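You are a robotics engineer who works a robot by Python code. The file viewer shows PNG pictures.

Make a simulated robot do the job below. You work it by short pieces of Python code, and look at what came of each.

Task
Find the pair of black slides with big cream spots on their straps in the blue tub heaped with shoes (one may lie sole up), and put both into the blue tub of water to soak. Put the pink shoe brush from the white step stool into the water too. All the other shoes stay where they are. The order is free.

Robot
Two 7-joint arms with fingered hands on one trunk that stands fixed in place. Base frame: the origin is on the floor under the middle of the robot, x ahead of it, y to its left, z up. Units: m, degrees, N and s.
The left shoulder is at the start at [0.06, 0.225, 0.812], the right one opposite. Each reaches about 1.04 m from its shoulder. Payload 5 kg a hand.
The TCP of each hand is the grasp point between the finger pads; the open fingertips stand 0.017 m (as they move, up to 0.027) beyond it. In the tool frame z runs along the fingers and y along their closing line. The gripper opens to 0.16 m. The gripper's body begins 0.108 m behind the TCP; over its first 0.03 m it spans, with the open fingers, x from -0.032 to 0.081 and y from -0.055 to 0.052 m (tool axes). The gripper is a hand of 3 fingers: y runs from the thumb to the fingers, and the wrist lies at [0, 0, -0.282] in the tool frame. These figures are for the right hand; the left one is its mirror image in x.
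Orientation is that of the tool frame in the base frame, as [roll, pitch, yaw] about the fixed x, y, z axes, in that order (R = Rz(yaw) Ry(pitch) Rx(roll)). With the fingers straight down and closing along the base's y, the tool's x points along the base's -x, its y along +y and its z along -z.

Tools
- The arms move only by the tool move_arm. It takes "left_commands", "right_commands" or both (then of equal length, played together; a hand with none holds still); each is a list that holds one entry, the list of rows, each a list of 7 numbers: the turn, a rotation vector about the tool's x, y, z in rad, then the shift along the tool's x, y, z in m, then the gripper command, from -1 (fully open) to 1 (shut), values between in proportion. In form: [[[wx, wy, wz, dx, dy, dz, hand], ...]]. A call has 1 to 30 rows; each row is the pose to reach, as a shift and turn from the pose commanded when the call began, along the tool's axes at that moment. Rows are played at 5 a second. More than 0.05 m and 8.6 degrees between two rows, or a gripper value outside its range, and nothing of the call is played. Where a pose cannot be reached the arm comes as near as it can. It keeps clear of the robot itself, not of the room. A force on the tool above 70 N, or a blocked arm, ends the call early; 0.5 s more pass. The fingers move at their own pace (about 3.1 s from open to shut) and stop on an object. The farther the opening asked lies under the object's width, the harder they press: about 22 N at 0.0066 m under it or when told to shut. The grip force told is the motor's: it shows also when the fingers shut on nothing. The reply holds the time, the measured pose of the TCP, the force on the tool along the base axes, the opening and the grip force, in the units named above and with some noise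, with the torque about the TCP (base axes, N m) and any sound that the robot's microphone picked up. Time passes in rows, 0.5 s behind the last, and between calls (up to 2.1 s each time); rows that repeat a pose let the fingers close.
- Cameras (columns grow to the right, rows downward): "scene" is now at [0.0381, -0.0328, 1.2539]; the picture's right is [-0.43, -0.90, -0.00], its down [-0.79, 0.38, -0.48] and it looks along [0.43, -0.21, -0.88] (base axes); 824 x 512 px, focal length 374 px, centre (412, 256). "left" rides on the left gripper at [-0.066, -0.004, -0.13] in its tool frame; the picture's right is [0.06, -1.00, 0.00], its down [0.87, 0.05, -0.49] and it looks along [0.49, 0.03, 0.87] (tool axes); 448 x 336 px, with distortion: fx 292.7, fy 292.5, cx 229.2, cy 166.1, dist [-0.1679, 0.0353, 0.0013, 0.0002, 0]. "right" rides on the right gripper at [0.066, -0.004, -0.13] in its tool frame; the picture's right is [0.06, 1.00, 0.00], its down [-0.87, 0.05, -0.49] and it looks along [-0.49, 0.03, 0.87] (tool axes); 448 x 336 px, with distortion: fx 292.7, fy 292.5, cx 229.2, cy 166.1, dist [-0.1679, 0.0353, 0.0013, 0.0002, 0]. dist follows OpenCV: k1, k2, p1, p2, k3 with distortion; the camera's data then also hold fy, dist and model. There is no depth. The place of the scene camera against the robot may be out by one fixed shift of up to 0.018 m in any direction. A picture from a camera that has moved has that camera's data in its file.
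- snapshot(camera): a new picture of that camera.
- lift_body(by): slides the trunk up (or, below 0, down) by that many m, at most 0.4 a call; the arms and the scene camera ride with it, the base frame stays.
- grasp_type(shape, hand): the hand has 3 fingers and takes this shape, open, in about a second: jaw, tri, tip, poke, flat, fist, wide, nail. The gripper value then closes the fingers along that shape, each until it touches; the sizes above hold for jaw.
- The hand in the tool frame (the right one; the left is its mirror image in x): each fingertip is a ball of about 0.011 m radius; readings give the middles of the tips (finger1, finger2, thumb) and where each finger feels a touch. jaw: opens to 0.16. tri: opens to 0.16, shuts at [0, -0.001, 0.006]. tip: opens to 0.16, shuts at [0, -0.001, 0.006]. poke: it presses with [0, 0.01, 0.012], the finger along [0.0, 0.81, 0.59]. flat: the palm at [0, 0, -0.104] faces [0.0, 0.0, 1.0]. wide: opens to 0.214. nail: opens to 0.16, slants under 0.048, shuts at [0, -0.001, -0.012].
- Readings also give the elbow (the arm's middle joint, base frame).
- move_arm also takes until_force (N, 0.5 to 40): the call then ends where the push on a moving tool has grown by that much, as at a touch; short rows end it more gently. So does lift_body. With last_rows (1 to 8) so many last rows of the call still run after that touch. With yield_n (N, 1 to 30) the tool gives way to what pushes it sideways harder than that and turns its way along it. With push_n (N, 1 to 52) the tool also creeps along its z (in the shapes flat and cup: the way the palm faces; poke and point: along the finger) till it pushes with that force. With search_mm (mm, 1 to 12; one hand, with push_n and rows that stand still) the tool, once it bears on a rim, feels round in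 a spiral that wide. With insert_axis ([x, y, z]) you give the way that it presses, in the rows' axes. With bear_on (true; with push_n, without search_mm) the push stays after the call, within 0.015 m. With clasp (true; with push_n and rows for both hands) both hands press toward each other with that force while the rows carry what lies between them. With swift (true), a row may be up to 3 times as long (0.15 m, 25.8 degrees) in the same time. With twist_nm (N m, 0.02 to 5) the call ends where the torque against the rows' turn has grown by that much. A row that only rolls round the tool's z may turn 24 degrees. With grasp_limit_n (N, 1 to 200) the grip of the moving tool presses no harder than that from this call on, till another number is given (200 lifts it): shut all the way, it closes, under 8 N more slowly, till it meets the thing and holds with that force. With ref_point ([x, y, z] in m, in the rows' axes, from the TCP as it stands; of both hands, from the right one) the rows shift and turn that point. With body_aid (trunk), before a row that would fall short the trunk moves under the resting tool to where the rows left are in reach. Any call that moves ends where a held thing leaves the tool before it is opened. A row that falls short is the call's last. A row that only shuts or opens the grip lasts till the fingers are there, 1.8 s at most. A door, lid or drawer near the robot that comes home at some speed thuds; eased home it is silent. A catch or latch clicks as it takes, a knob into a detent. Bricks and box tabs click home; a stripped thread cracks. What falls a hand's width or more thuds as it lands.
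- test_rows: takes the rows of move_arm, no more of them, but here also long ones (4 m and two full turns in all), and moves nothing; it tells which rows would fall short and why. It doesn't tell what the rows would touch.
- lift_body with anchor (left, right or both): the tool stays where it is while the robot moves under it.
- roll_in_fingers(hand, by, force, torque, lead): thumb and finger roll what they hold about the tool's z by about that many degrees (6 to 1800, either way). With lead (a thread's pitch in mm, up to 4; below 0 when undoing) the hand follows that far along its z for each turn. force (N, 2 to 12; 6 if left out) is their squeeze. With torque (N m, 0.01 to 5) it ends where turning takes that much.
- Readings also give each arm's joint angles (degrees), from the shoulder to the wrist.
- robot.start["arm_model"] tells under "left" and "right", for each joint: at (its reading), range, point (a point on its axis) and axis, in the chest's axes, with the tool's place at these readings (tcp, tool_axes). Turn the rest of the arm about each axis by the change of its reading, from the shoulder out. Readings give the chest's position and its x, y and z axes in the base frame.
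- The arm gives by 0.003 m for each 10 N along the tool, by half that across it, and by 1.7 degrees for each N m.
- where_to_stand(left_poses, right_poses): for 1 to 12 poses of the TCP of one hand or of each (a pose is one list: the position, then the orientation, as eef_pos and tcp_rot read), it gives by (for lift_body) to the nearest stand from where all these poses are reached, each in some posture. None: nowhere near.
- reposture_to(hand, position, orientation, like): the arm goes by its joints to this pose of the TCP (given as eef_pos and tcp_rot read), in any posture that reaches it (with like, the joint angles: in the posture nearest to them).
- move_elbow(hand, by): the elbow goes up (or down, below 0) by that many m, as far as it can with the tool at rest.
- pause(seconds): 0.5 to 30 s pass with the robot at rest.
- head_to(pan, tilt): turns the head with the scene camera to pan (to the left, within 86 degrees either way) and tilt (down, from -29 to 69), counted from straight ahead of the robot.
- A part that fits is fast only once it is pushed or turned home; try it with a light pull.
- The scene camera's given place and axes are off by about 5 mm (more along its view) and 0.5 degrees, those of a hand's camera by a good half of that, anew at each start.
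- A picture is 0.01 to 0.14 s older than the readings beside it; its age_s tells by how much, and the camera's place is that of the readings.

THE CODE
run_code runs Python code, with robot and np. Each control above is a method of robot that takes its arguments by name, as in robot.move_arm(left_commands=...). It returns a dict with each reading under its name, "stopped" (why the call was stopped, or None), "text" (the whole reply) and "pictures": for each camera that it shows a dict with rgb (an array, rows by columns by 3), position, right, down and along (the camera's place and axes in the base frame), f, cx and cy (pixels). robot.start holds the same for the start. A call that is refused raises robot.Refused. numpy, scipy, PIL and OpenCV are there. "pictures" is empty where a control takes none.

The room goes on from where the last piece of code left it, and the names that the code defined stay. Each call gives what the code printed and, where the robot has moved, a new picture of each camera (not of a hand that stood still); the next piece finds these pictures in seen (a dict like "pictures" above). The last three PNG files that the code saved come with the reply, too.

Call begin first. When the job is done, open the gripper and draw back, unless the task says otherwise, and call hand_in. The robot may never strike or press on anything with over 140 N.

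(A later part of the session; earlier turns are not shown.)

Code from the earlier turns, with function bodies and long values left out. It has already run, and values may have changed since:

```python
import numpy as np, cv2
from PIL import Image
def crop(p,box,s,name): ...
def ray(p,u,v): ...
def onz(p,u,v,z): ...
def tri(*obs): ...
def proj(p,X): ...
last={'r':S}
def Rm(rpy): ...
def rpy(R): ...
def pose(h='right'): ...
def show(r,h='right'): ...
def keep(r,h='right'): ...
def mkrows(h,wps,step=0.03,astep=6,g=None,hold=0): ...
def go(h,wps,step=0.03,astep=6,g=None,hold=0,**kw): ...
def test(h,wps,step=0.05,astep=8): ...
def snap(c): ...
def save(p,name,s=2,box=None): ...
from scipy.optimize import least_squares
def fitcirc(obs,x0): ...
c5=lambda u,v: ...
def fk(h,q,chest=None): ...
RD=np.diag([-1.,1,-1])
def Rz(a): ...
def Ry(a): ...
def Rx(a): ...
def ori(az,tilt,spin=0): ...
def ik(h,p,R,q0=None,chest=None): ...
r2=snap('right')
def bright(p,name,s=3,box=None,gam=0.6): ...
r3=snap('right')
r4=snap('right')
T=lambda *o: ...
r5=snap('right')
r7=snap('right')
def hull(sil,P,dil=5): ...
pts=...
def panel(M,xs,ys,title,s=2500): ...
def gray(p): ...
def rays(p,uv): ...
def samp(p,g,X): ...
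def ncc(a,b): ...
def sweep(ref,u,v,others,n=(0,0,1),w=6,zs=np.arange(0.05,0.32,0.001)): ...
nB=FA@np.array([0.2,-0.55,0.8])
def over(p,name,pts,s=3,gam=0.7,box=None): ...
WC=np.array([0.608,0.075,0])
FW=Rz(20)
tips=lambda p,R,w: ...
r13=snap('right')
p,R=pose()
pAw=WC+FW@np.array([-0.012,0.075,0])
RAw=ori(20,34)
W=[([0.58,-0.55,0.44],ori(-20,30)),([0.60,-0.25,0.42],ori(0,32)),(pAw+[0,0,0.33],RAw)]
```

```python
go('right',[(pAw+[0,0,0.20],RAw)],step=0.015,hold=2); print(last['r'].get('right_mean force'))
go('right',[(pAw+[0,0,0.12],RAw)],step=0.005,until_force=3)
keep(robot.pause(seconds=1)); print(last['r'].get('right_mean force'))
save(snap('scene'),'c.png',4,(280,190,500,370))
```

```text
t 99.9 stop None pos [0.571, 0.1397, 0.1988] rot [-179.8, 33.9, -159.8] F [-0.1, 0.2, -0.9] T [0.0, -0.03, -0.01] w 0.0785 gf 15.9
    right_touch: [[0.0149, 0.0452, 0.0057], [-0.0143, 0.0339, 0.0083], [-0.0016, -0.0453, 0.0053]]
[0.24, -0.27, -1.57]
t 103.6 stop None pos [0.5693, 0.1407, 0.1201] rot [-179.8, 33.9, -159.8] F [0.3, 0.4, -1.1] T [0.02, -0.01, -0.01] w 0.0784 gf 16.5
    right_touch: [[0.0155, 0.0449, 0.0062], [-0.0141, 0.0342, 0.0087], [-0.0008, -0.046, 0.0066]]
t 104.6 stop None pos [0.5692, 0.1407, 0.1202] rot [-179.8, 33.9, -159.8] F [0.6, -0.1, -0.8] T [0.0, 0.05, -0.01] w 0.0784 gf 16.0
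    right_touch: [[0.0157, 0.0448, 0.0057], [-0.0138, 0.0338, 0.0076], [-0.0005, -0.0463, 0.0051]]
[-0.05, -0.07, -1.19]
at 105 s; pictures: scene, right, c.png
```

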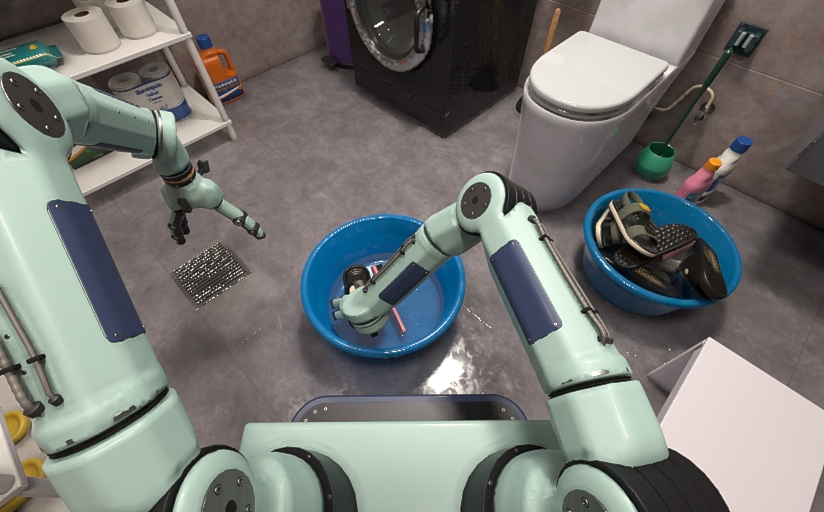

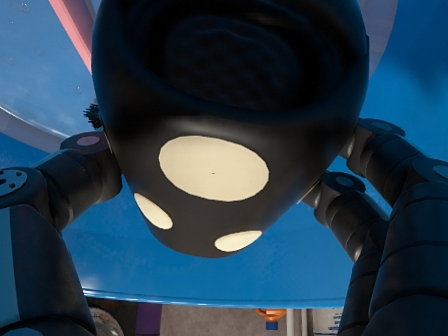

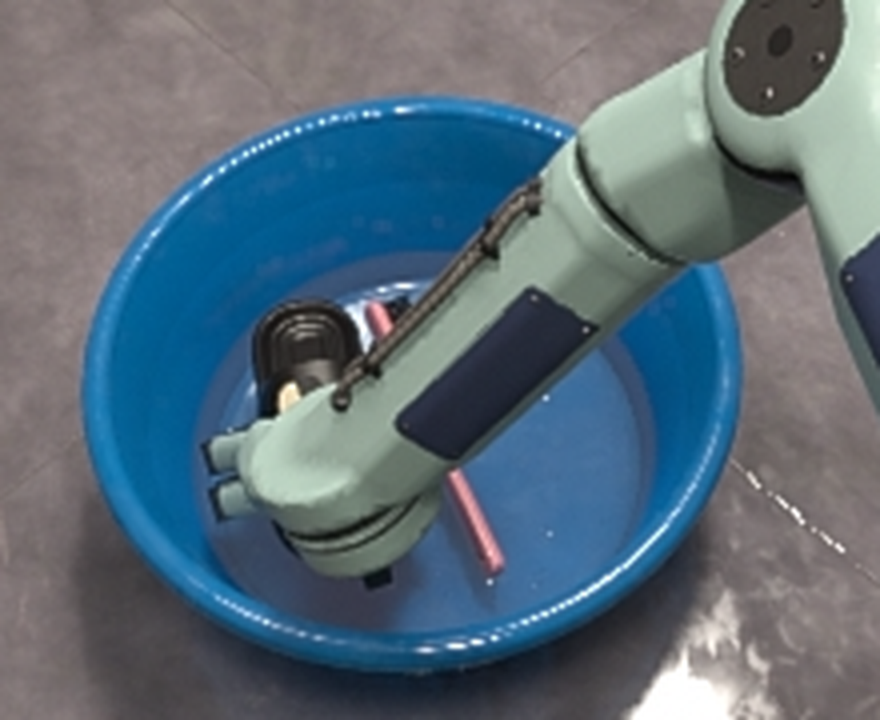

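```python
pAw=WC+FW@np.array([-0.008,0.082,0])
for z in (0.09,0.075):
    go('right',[(pAw+[0,0,z],RAw)],step=0.004,until_force=3)
    keep(robot.pause(seconds=1)); print(last['r'].get('right_mean force'))
save(snap('scene'),'c.png',4,(280,190,500,370))
```

```text
t 106.6 stop None pos [0.5743, 0.1501, 0.0894] rot [179.6, 34.0, -159.9] F [-0.7, 0.2, -1.2] T [0.03, -0.02, -0.02] w 0.0784 gf 16.1
    right_touch: [[0.0163, 0.045, 0.0052], [-0.014, 0.0336, 0.008], [-0.0011, -0.046, 0.007]]
t 107.6 stop None pos [0.5742, 0.1501, 0.0895] rot [179.6, 34.0, -159.9] F [-0.3, -0.5, -1.7] T [0.03, 0.02, -0.05] w 0.0784 gf 15.9
    right_touch: [[0.0163, 0.0449, 0.0058], [-0.0138, 0.0338, 0.0083], [-0.0015, -0.0459, 0.0058]]
[-0.18, 0.07, -0.96]
t 108.7 stop None pos [0.5705, 0.1503, 0.0753] rot [-179.6, 34.0, -160.2] F [1.0, 0.3, -0.8] T [0.0, -0.06, 0.01] w 0.0785 gf 15.8
    right_touch: [[0.0163, 0.0451, 0.0052], [-0.0134, 0.0347, 0.0081], [-0.0009, -0.0462, 0.0048]]
t 109.7 stop None pos [0.5704, 0.1504, 0.0755] rot [-179.6, 34.0, -160.2] F [-0.1, -0.2, 0.8] T [-0.01, -0.08, -0.01] w 0.0785 gf 15.5
    right_touch: [[0.016, 0.0452, 0.0057], [-0.0131, 0.0352, 0.0081], [-0.0015, -0.0464, 0.0051]]
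[0.26, -0.04, 0.56]
at 110 s; pictures: scene, right, c.png
```

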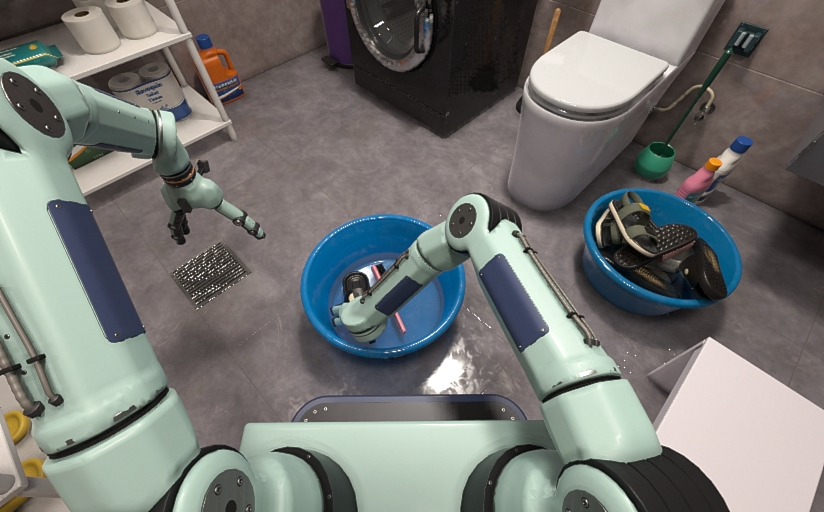

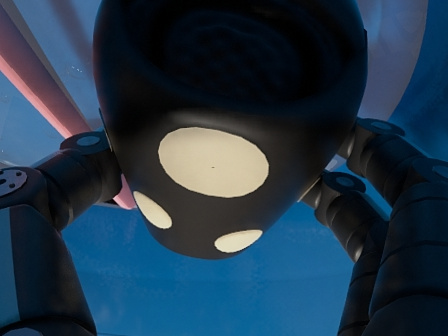

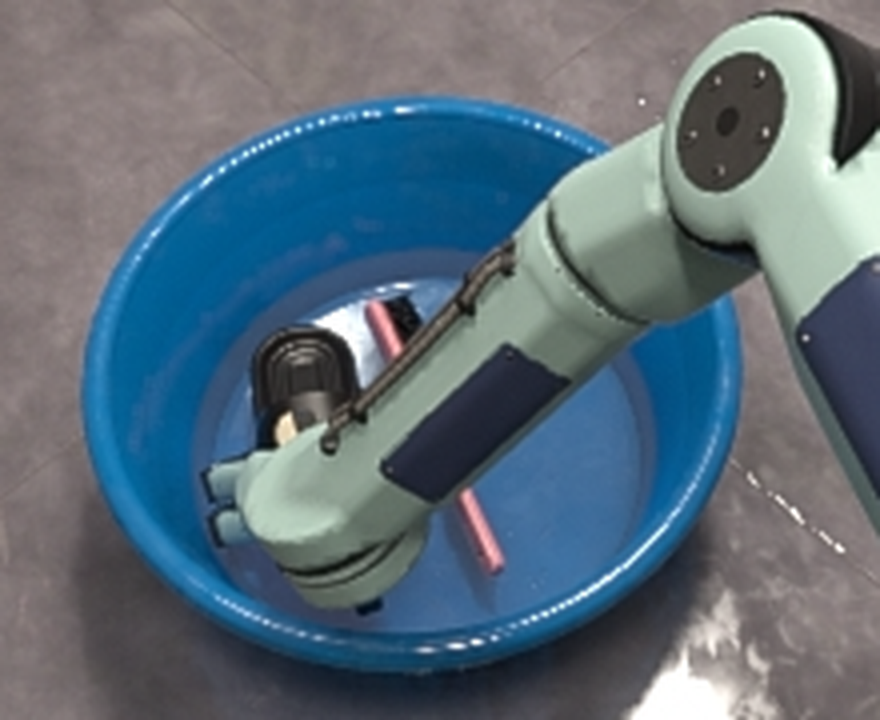

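```python
go('right',[(pAw+[0,0,0.079],RAw)],step=0.004)
go('right',[(None,None,-0.5)],hold=3)
go('right',[(pAw+[-0.015,-0.008,0.16],RAw)],step=0.008)
go('right',[(pAw+[-0.03,-0.08,0.33],ori(15,5))],step=0.025,hold=2)
save(snap('scene'),'c.png',4,(280,190,500,370))
```

```text
t 110.4 stop None pos [0.5733, 0.1486, 0.0792] rot [179.7, 34.3, -159.9] F [0.1, 0.2, -0.6] T [0.06, -0.02, 0.0] w 0.0785 gf 15.6
    right_touch: [[0.0157, 0.0454, 0.0055], [-0.0141, 0.035, 0.008], [-0.0011, -0.0458, 0.0054]]
t 113.0 stop None pos [0.5731, 0.1489, 0.0793] rot [179.6, 34.3, -159.9] F [0.3, 0.4, -0.7] T [0.02, -0.02, -0.01] w 0.1211 gf 0.0
t 115.7 stop None pos [0.5585, 0.1408, 0.1597] rot [179.9, 33.8, -160.3] F [1.1, 0.4, -0.1] T [-0.03, 0.03, 0.0] w 0.1211 gf 0.0
t 117.8 stop None pos [0.5415, 0.0713, 0.3284] rot [-179.8, 5.1, -165.1] F [0.5, 0.4, 0.1] T [0.0, 0.01, -0.02] w 0.1211 gf 0.0
at 118 s; pictures: scene, right, c.png
```

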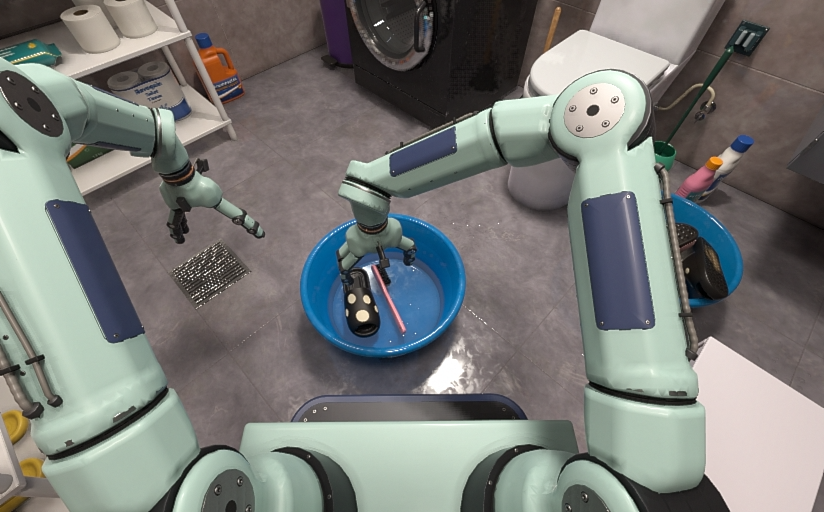

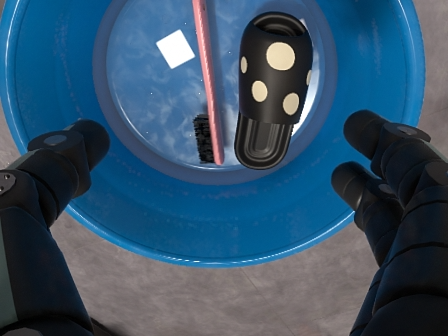

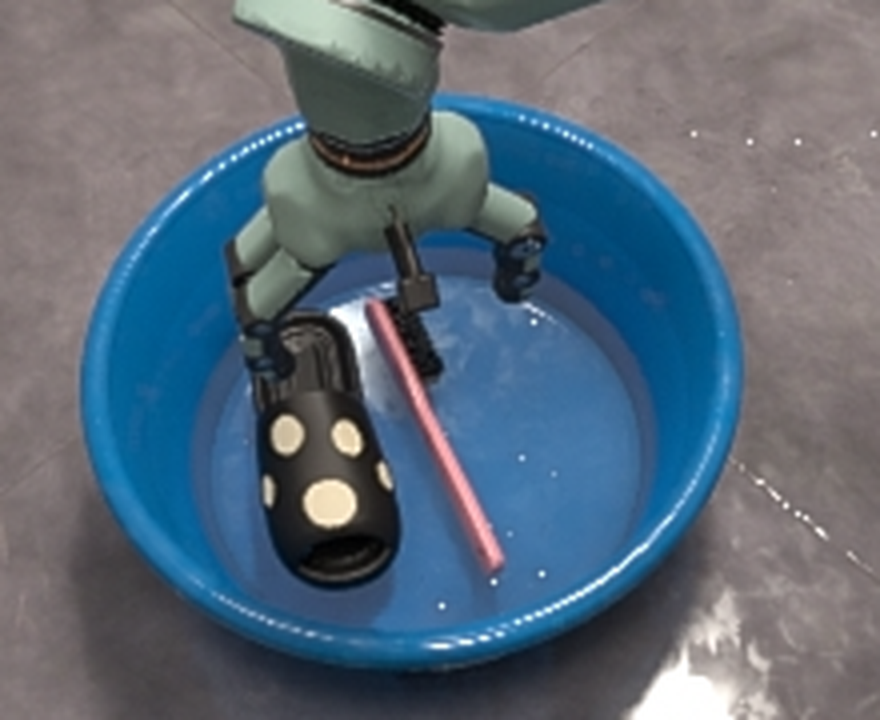

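```python
rA1=seen['right']; sA1=seen['scene']
go('right',[([0.56,-0.25,0.42],ori(0,5)),([0.53,-0.6,0.42],ori(-30,5))],step=0.04,astep=7)
keep(robot.head_to(pan=-40,tilt=50))
V=[([0.54,-0.77,0.35],ori(-35,0)),([0.49,-0.88,0.34],ori(-45,8,40)),([0.63,-0.66,0.37],ori(-60,5,-35))]
for w in V: print(ik('right',np.array(w[0]),w[1]))
go('right',[V[0]],hold=1); b1=snap('right'); bright(b1,'a.png',3)
go('right',[V[1]],hold=1); b2=snap('right'); bright(b2,'b.png',3)
go('right',[([0.54,-0.77,0.38],ori(-45,5)),V[2]],hold=1); b3=snap('right'); bright(b3,'c.png',3)
```

```text
t 121.9 stop None pos [0.5306, -0.5986, 0.422] rot [179.8, 4.6, 150.1] F [-0.6, -0.7, -0.4] T [0.0, 0.02, 0.0] w 0.1211 gf 0.1
t 123.3 stop None pos [0.5298, -0.6007, 0.4243] rot [-179.8, 5.0, 150.0] F [-0.1, 0.6, -0.3] T [0.03, 0.0, -0.02] w 0.1211 gf 0.0
(array([  56.,   54.,   25.,   46.,  -62.,   84., -114.]), np.float64(0.0))
(array([  64.,   59.,   30.,   35.,  -62.,   80., -154.]), np.float64(0.0))
(array([ 43.,  49.,  19.,  60., -58.,  73., -33.]), np.float64(0.0))
t 125.4 stop None pos [0.5413, -0.7692, 0.3477] rot [-179.9, -0.2, 145.1] F [-0.2, -0.8, 0.3] T [0.0, 0.02, -0.02] w 0.1211 gf 0.0
t 127.1 stop None pos [0.4902, -0.8803, 0.34] rot [-174.9, 6.5, 175.2] F [0.2, -0.9, -0.2] T [0.04, 0.02, -0.01] w 0.1211 gf 0.0
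t 130.7 stop None pos [0.6301, -0.6587, 0.3695] rot [177.5, 4.2, 84.9] F [0.0, 0.7, -0.3] T [-0.03, 0.04, 0.0] w 0.1211 gf 0.0
at 131 s; pictures: scene, right, a.png, b.png, c.png
```

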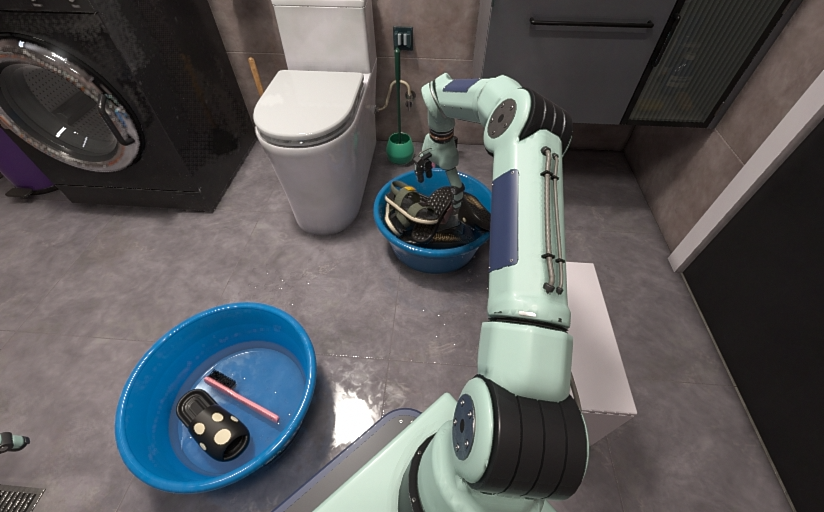

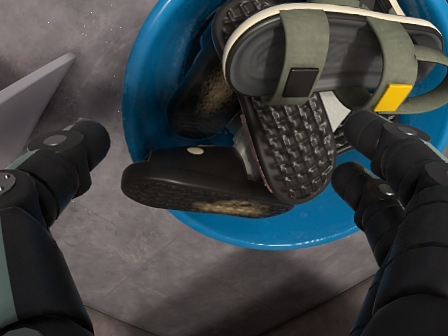

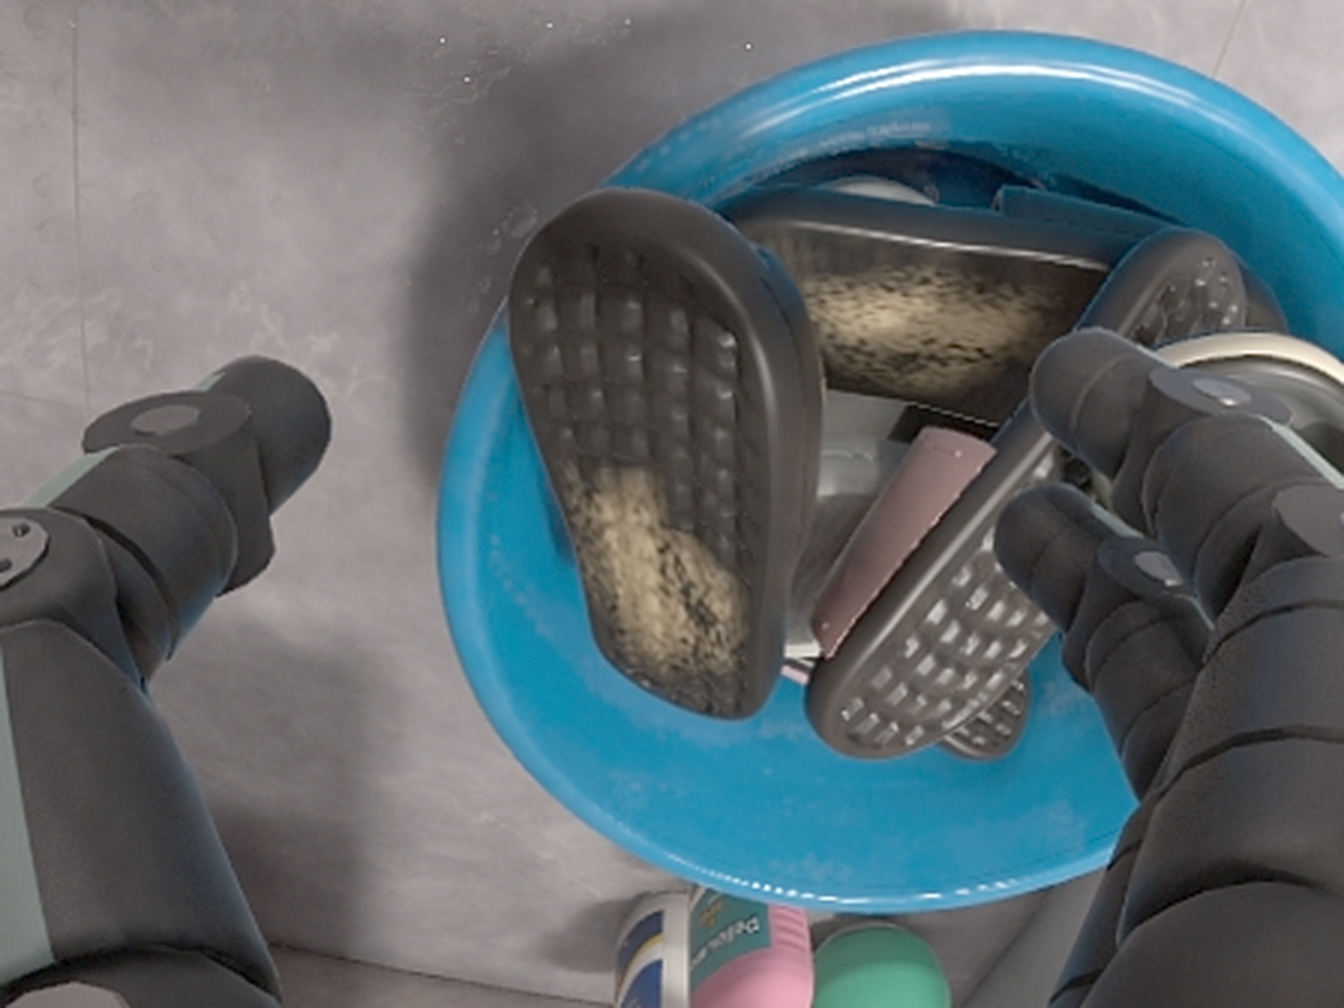

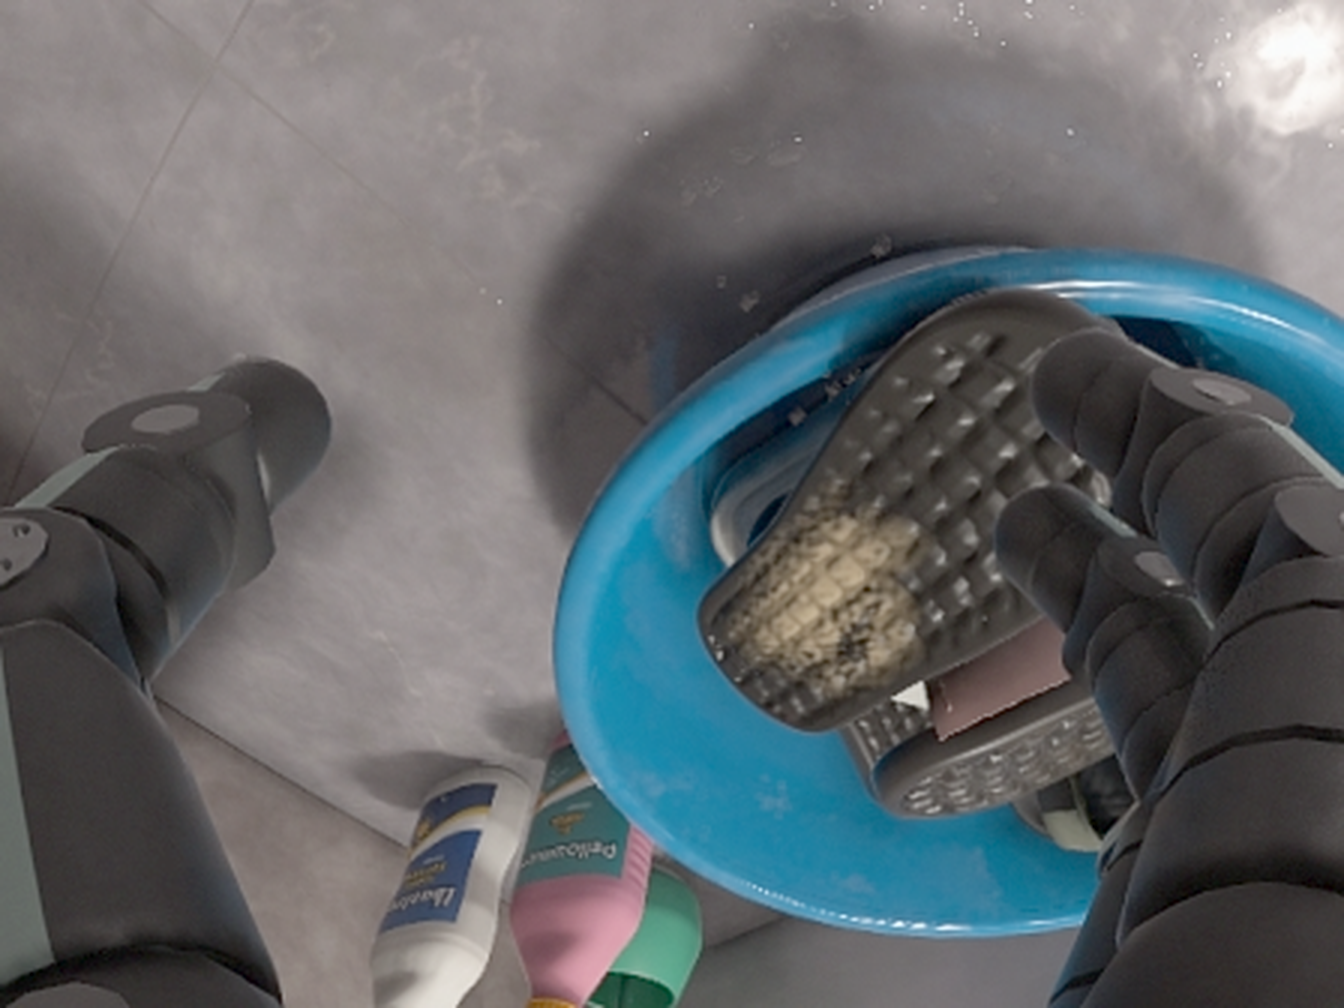

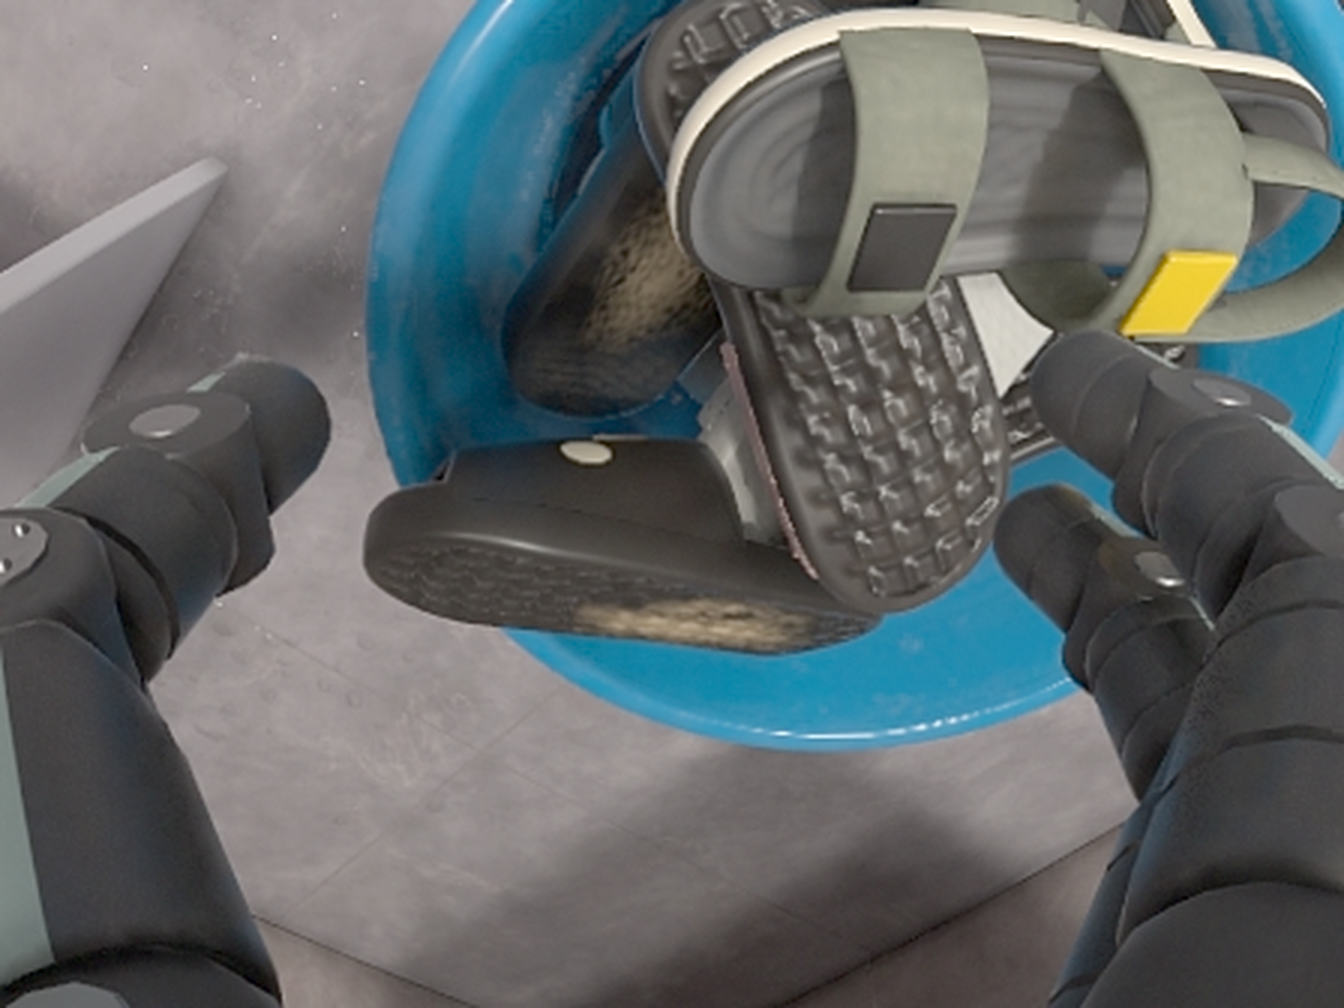

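```python
Q=[]
for u,v in [(620,520),(660,570),(710,620),(650,640),(600,500),(690,560),(700,680),(650,430),(590,400),(700,400),(630,330),(700,340),(570,310),(620,270)]:
    X,s=sweep(b1,u/3,v/3,[b2],nB,zs=np.arange(.14,.28,.001)); print((u,v),X,s); Q.append(np.r_[X,s])
Q=np.array(Q)
def fpl(x,P): return P[:,2]-(x[0]+x[1]*(P[:,0]-0.62)+x[2]*(P[:,1]+0.83))
g=Q[Q[:,3]>0.5]
r=least_squares(fpl,[.21,0,0],args=(g,),loss='cauchy',f_scale=0.002); print(r.x,fpl(r.x,Q))
nB=np.array([-r.x[1],-r.x[2],1]); nB/=np.linalg.norm(nB); oB=np.array([0.62,-0.83,r.x[0]]); print(nB)
def onpl(p,u,v,o,n):
    c,d=ray(p,u,v); return c+d*((o-c)@n)/(d@n)
for u,v in [(600,205),(511,300),(525,390),(565,510),(598,640),(650,695),(735,715),(762,620),(770,480),(760,360),(700,260)]:
    print((u,v),onpl(b1,u/3,v/3,oB,nB))
print('spot',T((b3,586,452),(r7,645,323),(r3,523,547),(r2,579,430)))
print('pink corners',T((b1,993,447),(b3,728,345),(r5,1115,355)),T((b1,828,655),(b3,818,577),(b2,940,740)))
```

```text
(620, 520) [ 0.607  -0.8364  0.213 ] 0.69
(660, 570) [ 0.6316 -0.8353  0.214 ] 0.72
(710, 620) [ 0.6584 -0.8302  0.217 ] 0.86
(650, 640) [ 0.6677 -0.8635  0.197 ] 0.77
(600, 500) [ 0.5979 -0.8391  0.21  ] 0.72
(690, 560) [ 0.6291 -0.8211  0.222 ] 0.61
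(700, 680) [ 0.6972 -0.8576  0.196 ] 0.36
(650, 430) [ 0.5884 -0.8127  0.199 ] 0.75
(590, 400) [ 0.5615 -0.8171  0.221 ] 0.8
(700, 400) [ 0.5746 -0.7845  0.235 ] 0.39
(630, 330) [ 0.5529 -0.7976  0.204 ] 0.84
(700, 340) [ 0.5554 -0.7731  0.245 ] 0.76
(570, 310) [ 0.5329 -0.8043  0.226 ] 0.88
(620, 270) [ 0.5336 -0.7884  0.209 ] 0.72
[0.2135 0.0951 0.0911] [ 0.0013 -0.0002 -0.0002 -0.018  -0.0006  0.0068 -0.0224 -0.0131  0.0118
  0.0216 -0.0061  0.0324  0.0184 -0.0001]
[-0.0942 -0.0903  0.9914]
(600, 205) [ 0.5137 -0.7828  0.2077]
(511, 300) [ 0.5239 -0.8244  0.2049]
(525, 390) [ 0.5514 -0.8384  0.2062]
(565, 510) [ 0.5952 -0.8524  0.2091]
(598, 640) [ 0.6476 -0.8737  0.2122]
(650, 695) [ 0.679  -0.87    0.2155]
(735, 715) [ 0.702  -0.8446  0.22  ]
(762, 620) [ 0.6667 -0.813   0.2195]
(770, 480) [ 0.6181 -0.7829  0.2176]
(760, 360) [ 0.5797 -0.7652  0.2156]
(700, 260) [ 0.5432 -0.7653  0.2121]
spot (array([ 0.5949, -0.7509,  0.2102]), [0.0013, 0.0014, 0.0009, 0.0008])
pink corners (array([ 0.6507, -0.7113,  0.2072]), [0.0016, 0.0013, 0.0008]) (array([ 0.6825, -0.7957,  0.2359]), [0.001, 0.0011, 0.002])
at 131 s; pictures: none, as the robot has not moved
```

```python
from scipy.optimize import minimize
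m=np.zeros((336,448),np.uint8); cv2.fillPoly(m,[(np.array([(540,400),(580,510),(615,635),(700,690),(740,640),(735,480),(720,380),(620,380)])/3).astype(np.int32)],1)
vv,uu=np.nonzero(m); D=rays(b1,np.c_[uu,vv]); a0=gray(b1)[vv,uu]; gs=[(p,gray(p)) for p in (b2,b3)]
def score(x):
    n=np.array([-x[1],-x[2],1]); o=np.array([0.62,-0.83,x[0]])
    X=b1['position']+D*(((o-b1['position'])@n)/(D@n))[:,None]
    return [ncc(a0,samp(p,g,X)) for p,g in gs]
res=[]
for sx in (-.2,0,.1):
  for sy in (.3,.5,.7):
    for z in (.21,.216):
      r=minimize(lambda x:-sum(score(x*[.01,.1,.1])),np.array([z,sx,sy])/[.01,.1,.1],method='Nelder-Mead',options=dict(initial_simplex=np.array([z,sx,sy])/[.01,.1,.1]+np.r_[np.zeros((1,3)),np.eye(3)*.4])); res.append((r.fun,r.x*[.01,.1,.1]))
res.sort(key=lambda t:t[0]); print(res[:4],score(res[0][1]))
x=res[0][1]; nB=np.array([-x[1],-x[2],1]); nB/=np.linalg.norm(nB); oB=np.array([0.62,-0.83,x[0]]); print(nB)
# rectified top view of the sole
ex=np.array([np.cos(np.radians(-25)),np.sin(np.radians(-25)),0]); ex[2]=-(ex@nB)/nB[2]; ex/=np.linalg.norm(ex); ey=np.cross(nB,ex); FB=np.c_[ex,ey,nB]; print(FB)
def rect(p,o,F,h=0,A=(-.16,.16),B=(-.11,.13),s=2000):
    xs=np.arange(A[0],A[1],1/s); ys=np.arange(B[1],B[0],-1/s); XX,YY=np.meshgrid(xs,ys)
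    P=o+np.stack([XX,YY,0*XX+h],-1).reshape(-1,3)@F.T; uv=proj(p,P).reshape(*XX.shape,2).astype(np.float32)
    im=cv2.remap((255*(p['rgb']/255.)**.55).astype(np.uint8),uv[...,0],uv[...,1],cv2.INTER_CUBIC)
    for x in np.arange(-.14,.16,.02):
        u=int((x-A[0])*s); cv2.line(im,(u,0),(u,im.shape[0]),(90,255,90) if abs(x)<1e-6 else (120,120,200),1); cv2.putText(im,'%d'%round(x*100),(u+1,12),0,.4,(255,255,0),1)
    for y in np.arange(-.1,.13,.02):
        v=int((B[1]-y)*s); cv2.line(im,(0,v),(im.shape[1],v),(90,255,90) if abs(y)<1e-6 else (120,120,200),1); cv2.putText(im,'%d'%round(y*100),(1,v-2),0,.4,(255,255,0),1)
    return im
Image.fromarray(np.vstack([np.hstack([rect(b1,oB,FB),rect(b2,oB,FB)]),np.hstack([rect(b3,oB,FB),rect(r4,oB,FB)])])).save('a.png')
```

```text
[(np.float64(-0.8909156976274986), array([0.2149, 0.0157, 0.6028])), (np.float64(-0.8909156974895749), array([0.2149, 0.0157, 0.6028])), (np.float64(-0.8909156968698007), array([0.2149, 0.0157, 0.6028])), (np.float64(-0.8909156964437894), array([0.2149, 0.0157, 0.6028]))] [np.float64(0.582585019643506), np.float64(0.30833067798399266)]
[-0.0135 -0.5162  0.8564]
[[ 0.8812  0.4726 -0.0135]
 [-0.4109  0.7515 -0.5162]
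 [-0.2338  0.4604  0.8564]]
at 131 s; pictures: a.png
```

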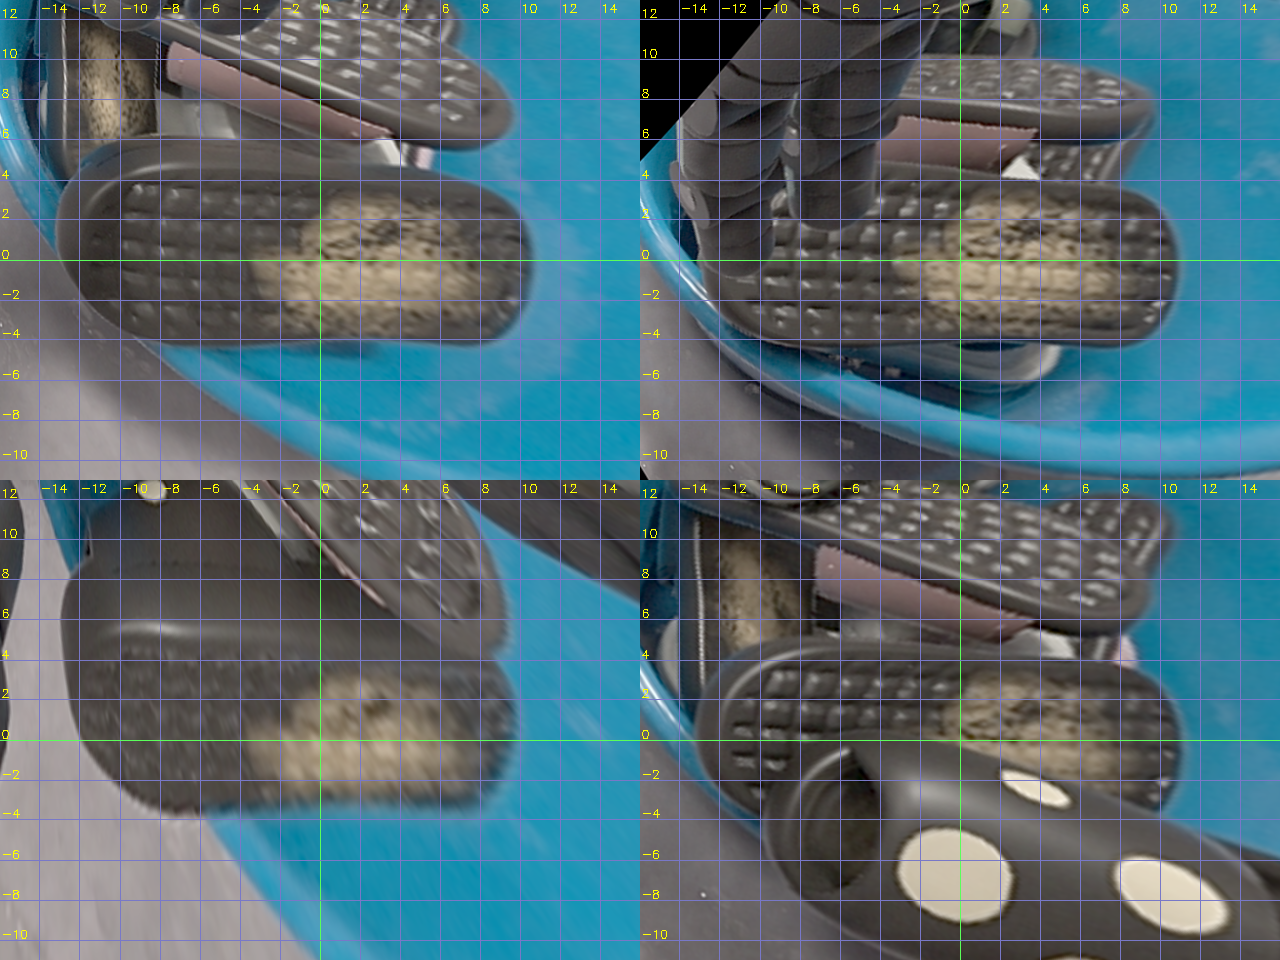

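```python
# rim as a torus from outer silhouettes of close views (sub-pixel edge of the blue mask)
def blueedge(p,guess):
    out=[]; im=p['rgb'].astype(float); bl=(im[...,2]-im[...,0])/(im.sum(2)+20)
    for u,v in guess: out.append((p,u/3,v/3))
    return out
obs=[(b1,u/3,v/3) for u,v in [(437,520),(470,368),(480,668),(600,830),(750,896),(900,912),(1050,880),(700,120),(850,48),(1000,30),(1200,75)]]+\
[(b2,u/3,v/3) for u,v in [(553,640),(600,490),(700,380),(850,285),(1100,250),(1250,280),(620,808),(800,915),(950,937)]]+\
[(b3,u/3,v/3) for u,v in [(365,300),(400,135),(385,445),(600,700),(820,752),(1000,722)]]+[(r7,u/3,v/3) for u,v in [(429,230),(460,60),(900,684),(1050,650)]]
th=np.radians(np.arange(0,360,0.25))
def ftor(x):
    C=np.c_[x[0]+x[3]*np.cos(th),x[1]+x[3]*np.sin(th),0*th+x[2]]; e=[]
    for p,u,v in obs:
        o,d=ray(p,u,v); dist=np.linalg.norm(np.cross(C-o,d),axis=1).min()
        sg=np.sign(np.linalg.norm(onz(p,u,v,x[2])[:2]-x[:2])-x[3]); e.append(sg*dist-0.008)
    return e
r=least_squares(ftor,[.731,-.753,.172,.214]); print(r.x,np.round(r.fun,4)); TOR=r.x
# inner silhouette in b2
for u,v in [(700,455),(760,410),(850,355),(1150,315)]:
    o,d=ray(b2,u/3,v/3); C=np.c_[TOR[0]+TOR[3]*np.cos(th),TOR[1]+TOR[3]*np.sin(th),0*th+TOR[2]]; print('inner',np.linalg.norm(np.cross(C-o,d),axis=1).min())
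# thumb joints in the tool frame
pT,RT=pose()
def tool_pt(u,v,x):
    o,d=ray(b3,u/3,v/3); o=RT.T@(o-pT); d=RT.T@d; return o+d*(x-o[0])/d[0]
print('thumb tip',tool_pt(268,420,0),'dist joint',tool_pt(165,420,0.012),'mid joint',tool_pt(-10,555,0.014),'edge',tool_pt(83,440,.012))
print('finger tip',tool_pt(1092,392,0.015),'dist joint',tool_pt(1220,392,0.026),'mid',tool_pt(1350,515,0.028))
for X in [(0.6507,-0.7113,0.2072),(0.6825,-0.7957,0.2359),(0.5949,-0.7509,0.2102)]: print(FB.T@(np.array(X)-oB))
```

```text
[ 0.7259 -0.7478  0.1764  0.2096] [ 0.0002  0.0001 -0.006  -0.0003  0.0001  0.0014 -0.0012 -0.0024 -0.0001
 -0.0008 -0.0019  0.0009  0.0008  0.001   0.004  -0.0001 -0.0024  0.0007
  0.0015  0.0019  0.0008  0.0008  0.0003  0.0007  0.0005 -0.0008  0.0011
  0.002   0.0006 -0.0021]
inner 0.012499503135971993
inner 0.012892292329731608
inner 0.010598609921399254
inner 0.012951352533129656
thumb tip [ 0.     -0.0747  0.0081] dist joint [ 0.012  -0.0777 -0.0183] mid joint [ 0.014  -0.0775 -0.058 ] edge [ 0.012  -0.0867 -0.0259]
finger tip [0.015  0.0692 0.0058] dist joint [ 0.026   0.0761 -0.0187] mid [ 0.028   0.0687 -0.0579]
[-0.0199  0.1001 -0.0683]
[ 0.0361  0.065  -0.0006]
[-0.0535  0.0454 -0.0445]
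at 131 s; pictures: none, as the robot has not moved
```

```python
def handpts(p,R,w):
    out=[]
    for x,s in [(0.015,1),(-0.015,1),(0,-1)]:
        J=np.array([(x,s*(w/2+0.0115),0.006,0.011),(x,s*(w/2+0.017),-0.018,0.0125),(x,s*(w/2+0.015),-0.058,0.014),(x,s*0.04,-0.11,0.015)])
        L=np.vstack([np.linspace(J[i],J[i+1],5) for i in range(3)])
        out.append(np.c_[L[:,:3]@R.T+p,L[:,3]])
    return out
TC=np.array([0.726,-0.748])
def rimclear(P):
    rr=np.linalg.norm(P[:,:2]-TC,axis=1); d=np.hypot(rr-0.207,P[:,2]-0.175)-0.0105-P[:,3]; return d.min()
def pinkclear(P,p=None):
    # distance to the plane through camera b1 and the left edge of the pink strap
    o,d1=ray(b1,920/3,430/3); _,d2=ray(b1,812/3,620/3); n=np.cross(d1,d2); n/=np.linalg.norm(n)
    if n@(oB-o)<0: n=-n
    return ((P[:,:3]-o)@n-P[:,3]).min()
PK=np.linspace([0.6507,-0.7113,0.2072],[0.6825,-0.7957,0.2359],20)
def pink2(P): return (np.linalg.norm(P[:,None,:3]-PK,axis=2)-P[:,3:]).min()
def graspB(x,h,roll,tilt,y=0.002):
    R=FB@Rx(-roll)@Ry(-tilt)@RD; c=oB+FB@np.array([x,y,h]); return c-R[:,2]*0.006,R
q0=[62,60,30,45,-50,60,-120]
for x in (-0.08,-0.07,-0.06,-0.04,-0.02,-0.01,0.0):
  for roll in (0,8):
    for tilt in (35,):
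        p,R=graspB(x,-0.015,roll,tilt); f1,f2,tb=handpts(p,R,0.112); f1c,f2c,tbc=handpts(p,R,0.087)
        print(x,roll,tilt,'rim %.3f %.3f'%(rimclear(tb),rimclear(tbc)),'pink %.3f %.3f'%(pinkclear(np.r_[f1,f2]),pink2(np.r_[f1,f2])),ik('right',p,R,q0))
```

```text
-0.08 0 35 rim 0.003 0.002 pink 0.003 0.068 (array([  77.,   69.,   45.,   48.,  -37.,   59., -129.]), np.float64(0.0))
-0.08 8 35 rim 0.010 0.009 pink 0.001 0.063 (array([  76.,   64.,   42.,   55.,  -40.,   50., -123.]), np.float64(0.0))
-0.07 0 35 rim -0.003 -0.002 pink -0.000 0.060 (array([  75.,   70.,   44.,   43.,  -37.,   61., -131.]), np.float64(0.0))
-0.07 8 35 rim 0.005 0.005 pink -0.003 0.055 (array([  75.,   66.,   41.,   52.,  -40.,   52., -124.]), np.float64(0.0))
-0.06 0 35 rim -0.009 -0.005 pink -0.003 0.052 (array([  73.,   72.,   44.,   38.,  -37.,   64., -132.]), np.float64(0.0))
-0.06 8 35 rim -0.000 0.002 pink -0.006 0.047 (array([  73.,   67.,   41.,   48.,  -40.,   54., -125.]), np.float64(0.0))
-0.04 0 35 rim -0.014 -0.003 pink -0.010 0.036 (array([  67.,   77.,   42.,   23.,  -39.,   73., -137.]), np.float64(0.0))
-0.04 8 35 rim -0.007 0.001 pink -0.012 0.031 (array([  69.,   71.,   40.,   38.,  -41.,   59., -129.]), np.float64(0.0))
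-0.02 0 35 rim -0.010 0.000 pink -0.016 0.020 (array([  63.,   82.,   46.,   12.,  -45.,   78., -140.]), np.float64(9.8))
-0.02 8 35 rim -0.006 0.005 pink -0.019 0.015 (array([  63.,   77.,   39.,   22.,  -42.,   69., -135.]), np.float64(0.0))
-0.01 0 35 rim -0.009 0.002 pink -0.019 0.012 (array([  63.,   82.,   47.,   12.,  -45.,   76., -139.]), np.float64(16.1))
-0.01 8 35 rim -0.004 0.007 pink -0.022 0.007 (array([  60.,   81.,   41.,   12.,  -45.,   74., -138.]), np.float64(4.4))
0.0 0 35 rim -0.008 0.003 pink -0.023 0.004 (array([  62.,   82.,   47.,   12.,  -45.,   75., -138.]), np.float64(22.5))
0.0 8 35 rim -0.003 0.008 pink -0.025 -0.001 (array([  60.,   82.,   44.,   12.,  -49.,   73., -137.]), np.float64(10.9))
at 131 s; pictures: none, as the robot has not moved
```

```python
for x in (-0.082,-0.075):
  for h,roll in ((-0.019,4),(-0.021,7)):
    for tilt in (22,26,30):
        p,R=graspB(x,h,roll,tilt); f1,f2,tb=handpts(p,R,0.108); f1c,f2c,tbc=handpts(p,R,0.087)
        print(x,h,roll,tilt,'rim %.3f %.3f'%(rimclear(tb),rimclear(tbc)),'pink %.3f'%(pink2(np.r_[f1,f2])),'tips h',[round(float((FB.T@(k[0,:3]-oB))[2]),3) for k in (f1c,f2c,tbc)],ik('right',p,R,q0))
s=seen['scene']
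for n,(u,v),z in [('brush head',(204,378),.055),('brush end',(278,420),.055),('bristle',(235,385),.05),('bristle2',(214,371),.05),('A heel',(184,395),.065),('A toe',(237,455),.07)]:
    print(n,FW.T@(onz(s,u,v,z)-WC))
```

```text
-0.082 -0.019 4 22 rim 0.004 0.003 pink 0.063 tips h [-0.028, -0.017, -0.015] (array([  62.,   79.,   36.,   12.,  -50.,   93., -144.]), np.float64(5.0))
-0.082 -0.019 4 26 rim 0.004 0.003 pink 0.064 tips h [-0.029, -0.016, -0.015] (array([  68.,   72.,   37.,   31.,  -43.,   77., -136.]), np.float64(0.0))
-0.082 -0.019 4 30 rim 0.004 0.003 pink 0.065 tips h [-0.03, -0.015, -0.015] (array([  73.,   68.,   40.,   43.,  -40.,   65., -130.]), np.float64(0.0))
-0.082 -0.021 7 22 rim 0.005 0.004 pink 0.061 tips h [-0.033, -0.022, -0.014] (array([  61.,   77.,   32.,   16.,  -47.,   89., -142.]), np.float64(0.0))
-0.082 -0.021 7 26 rim 0.005 0.004 pink 0.061 tips h [-0.034, -0.021, -0.014] (array([  68.,   70.,   36.,   37.,  -43.,   72., -132.]), np.float64(0.0))
-0.082 -0.021 7 30 rim 0.005 0.004 pink 0.062 tips h [-0.035, -0.02, -0.014] (array([  72.,   67.,   39.,   47.,  -41.,   61., -127.]), np.float64(0.0))
-0.075 -0.019 4 22 rim 0.000 -0.000 pink 0.058 tips h [-0.028, -0.017, -0.015] (array([  62.,   79.,   38.,   12.,  -52.,   92., -144.]), np.float64(9.3))
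-0.075 -0.019 4 26 rim 0.000 -0.000 pink 0.058 tips h [-0.029, -0.016, -0.015] (array([  66.,   74.,   36.,   24.,  -43.,   81., -138.]), np.float64(0.0))
-0.075 -0.019 4 30 rim 0.000 -0.000 pink 0.059 tips h [-0.03, -0.015, -0.015] (array([  71.,   70.,   40.,   39.,  -40.,   67., -132.]), np.float64(0.0))
-0.075 -0.021 7 22 rim 0.001 0.001 pink 0.055 tips h [-0.033, -0.022, -0.014] (array([  60.,   79.,   34.,   12.,  -50.,   91., -143.]), np.float64(4.1))
-0.075 -0.021 7 26 rim 0.001 0.001 pink 0.056 tips h [-0.034, -0.021, -0.014] (array([  67.,   71.,   36.,   32.,  -44.,   74., -134.]), np.float64(0.0))
-0.075 -0.021 7 30 rim 0.001 0.001 pink 0.057 tips h [-0.035, -0.02, -0.014] (array([  71.,   68.,   39.,   43.,  -41.,   63., -129.]), np.float64(0.0))
brush head [0.13   0.0069 0.055 ]
brush end [-0.128 -0.013  0.055]
bristle [ 0.0427 -0.023   0.05  ]
bristle2 [ 0.1253 -0.0218  0.05  ]
A heel [0.1316 0.0667 0.065 ]
A toe [-0.1053  0.0991  0.07  ]
at 131 s; pictures: none, as the robot has not moved
```

```python
pG,RG=graspB(-0.079,-0.020,5,28,y=0.0025)
print(pG,rpy(RG))
W=[([0.54,-0.77,0.39],ori(-45,8)),(pG-RG[:,2]*0.14,RG),(pG-RG[:,2]*0.08,RG)]
test('right',W+[(pG,RG)])
go('right',W,step=0.025,g=-0.42,hold=2)
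b4=snap('right')
edge=[oB+FB@np.array([x,y,h]) for x,y,h in [(-0.079,-0.043,-0.015),(-0.079,0.047,-0.02),(-0.132,0.008,-0.012),(0.107,0,0),(0.02,0.01,0)]]
over(b4,'a.png',tips(pG,RG,0.112)+edge,3,gam=0.6)
print(last['r']['right_joint angles'])
```

```text
[ 0.5495 -0.7866  0.2228] [156.858   12.2931 144.0608]
every row is in reach
right fingertips at the last pose, as now bent (base frame): [[0.574, -0.721, 0.241], [0.597, -0.739, 0.248], [0.518, -0.844, 0.191]]
t 134.6 stop None pos [0.5176, -0.8024, 0.2945] rot [156.7, 12.4, 144.0] F [0.2, 0.0, -0.3] T [-0.02, 0.01, 0.02] w 0.1125 gf 0.1
[74.8, 61.8, 41.8, 44.6, -43.4, 73.5, -131.8]
at 135 s; pictures: scene, right, a.png
```

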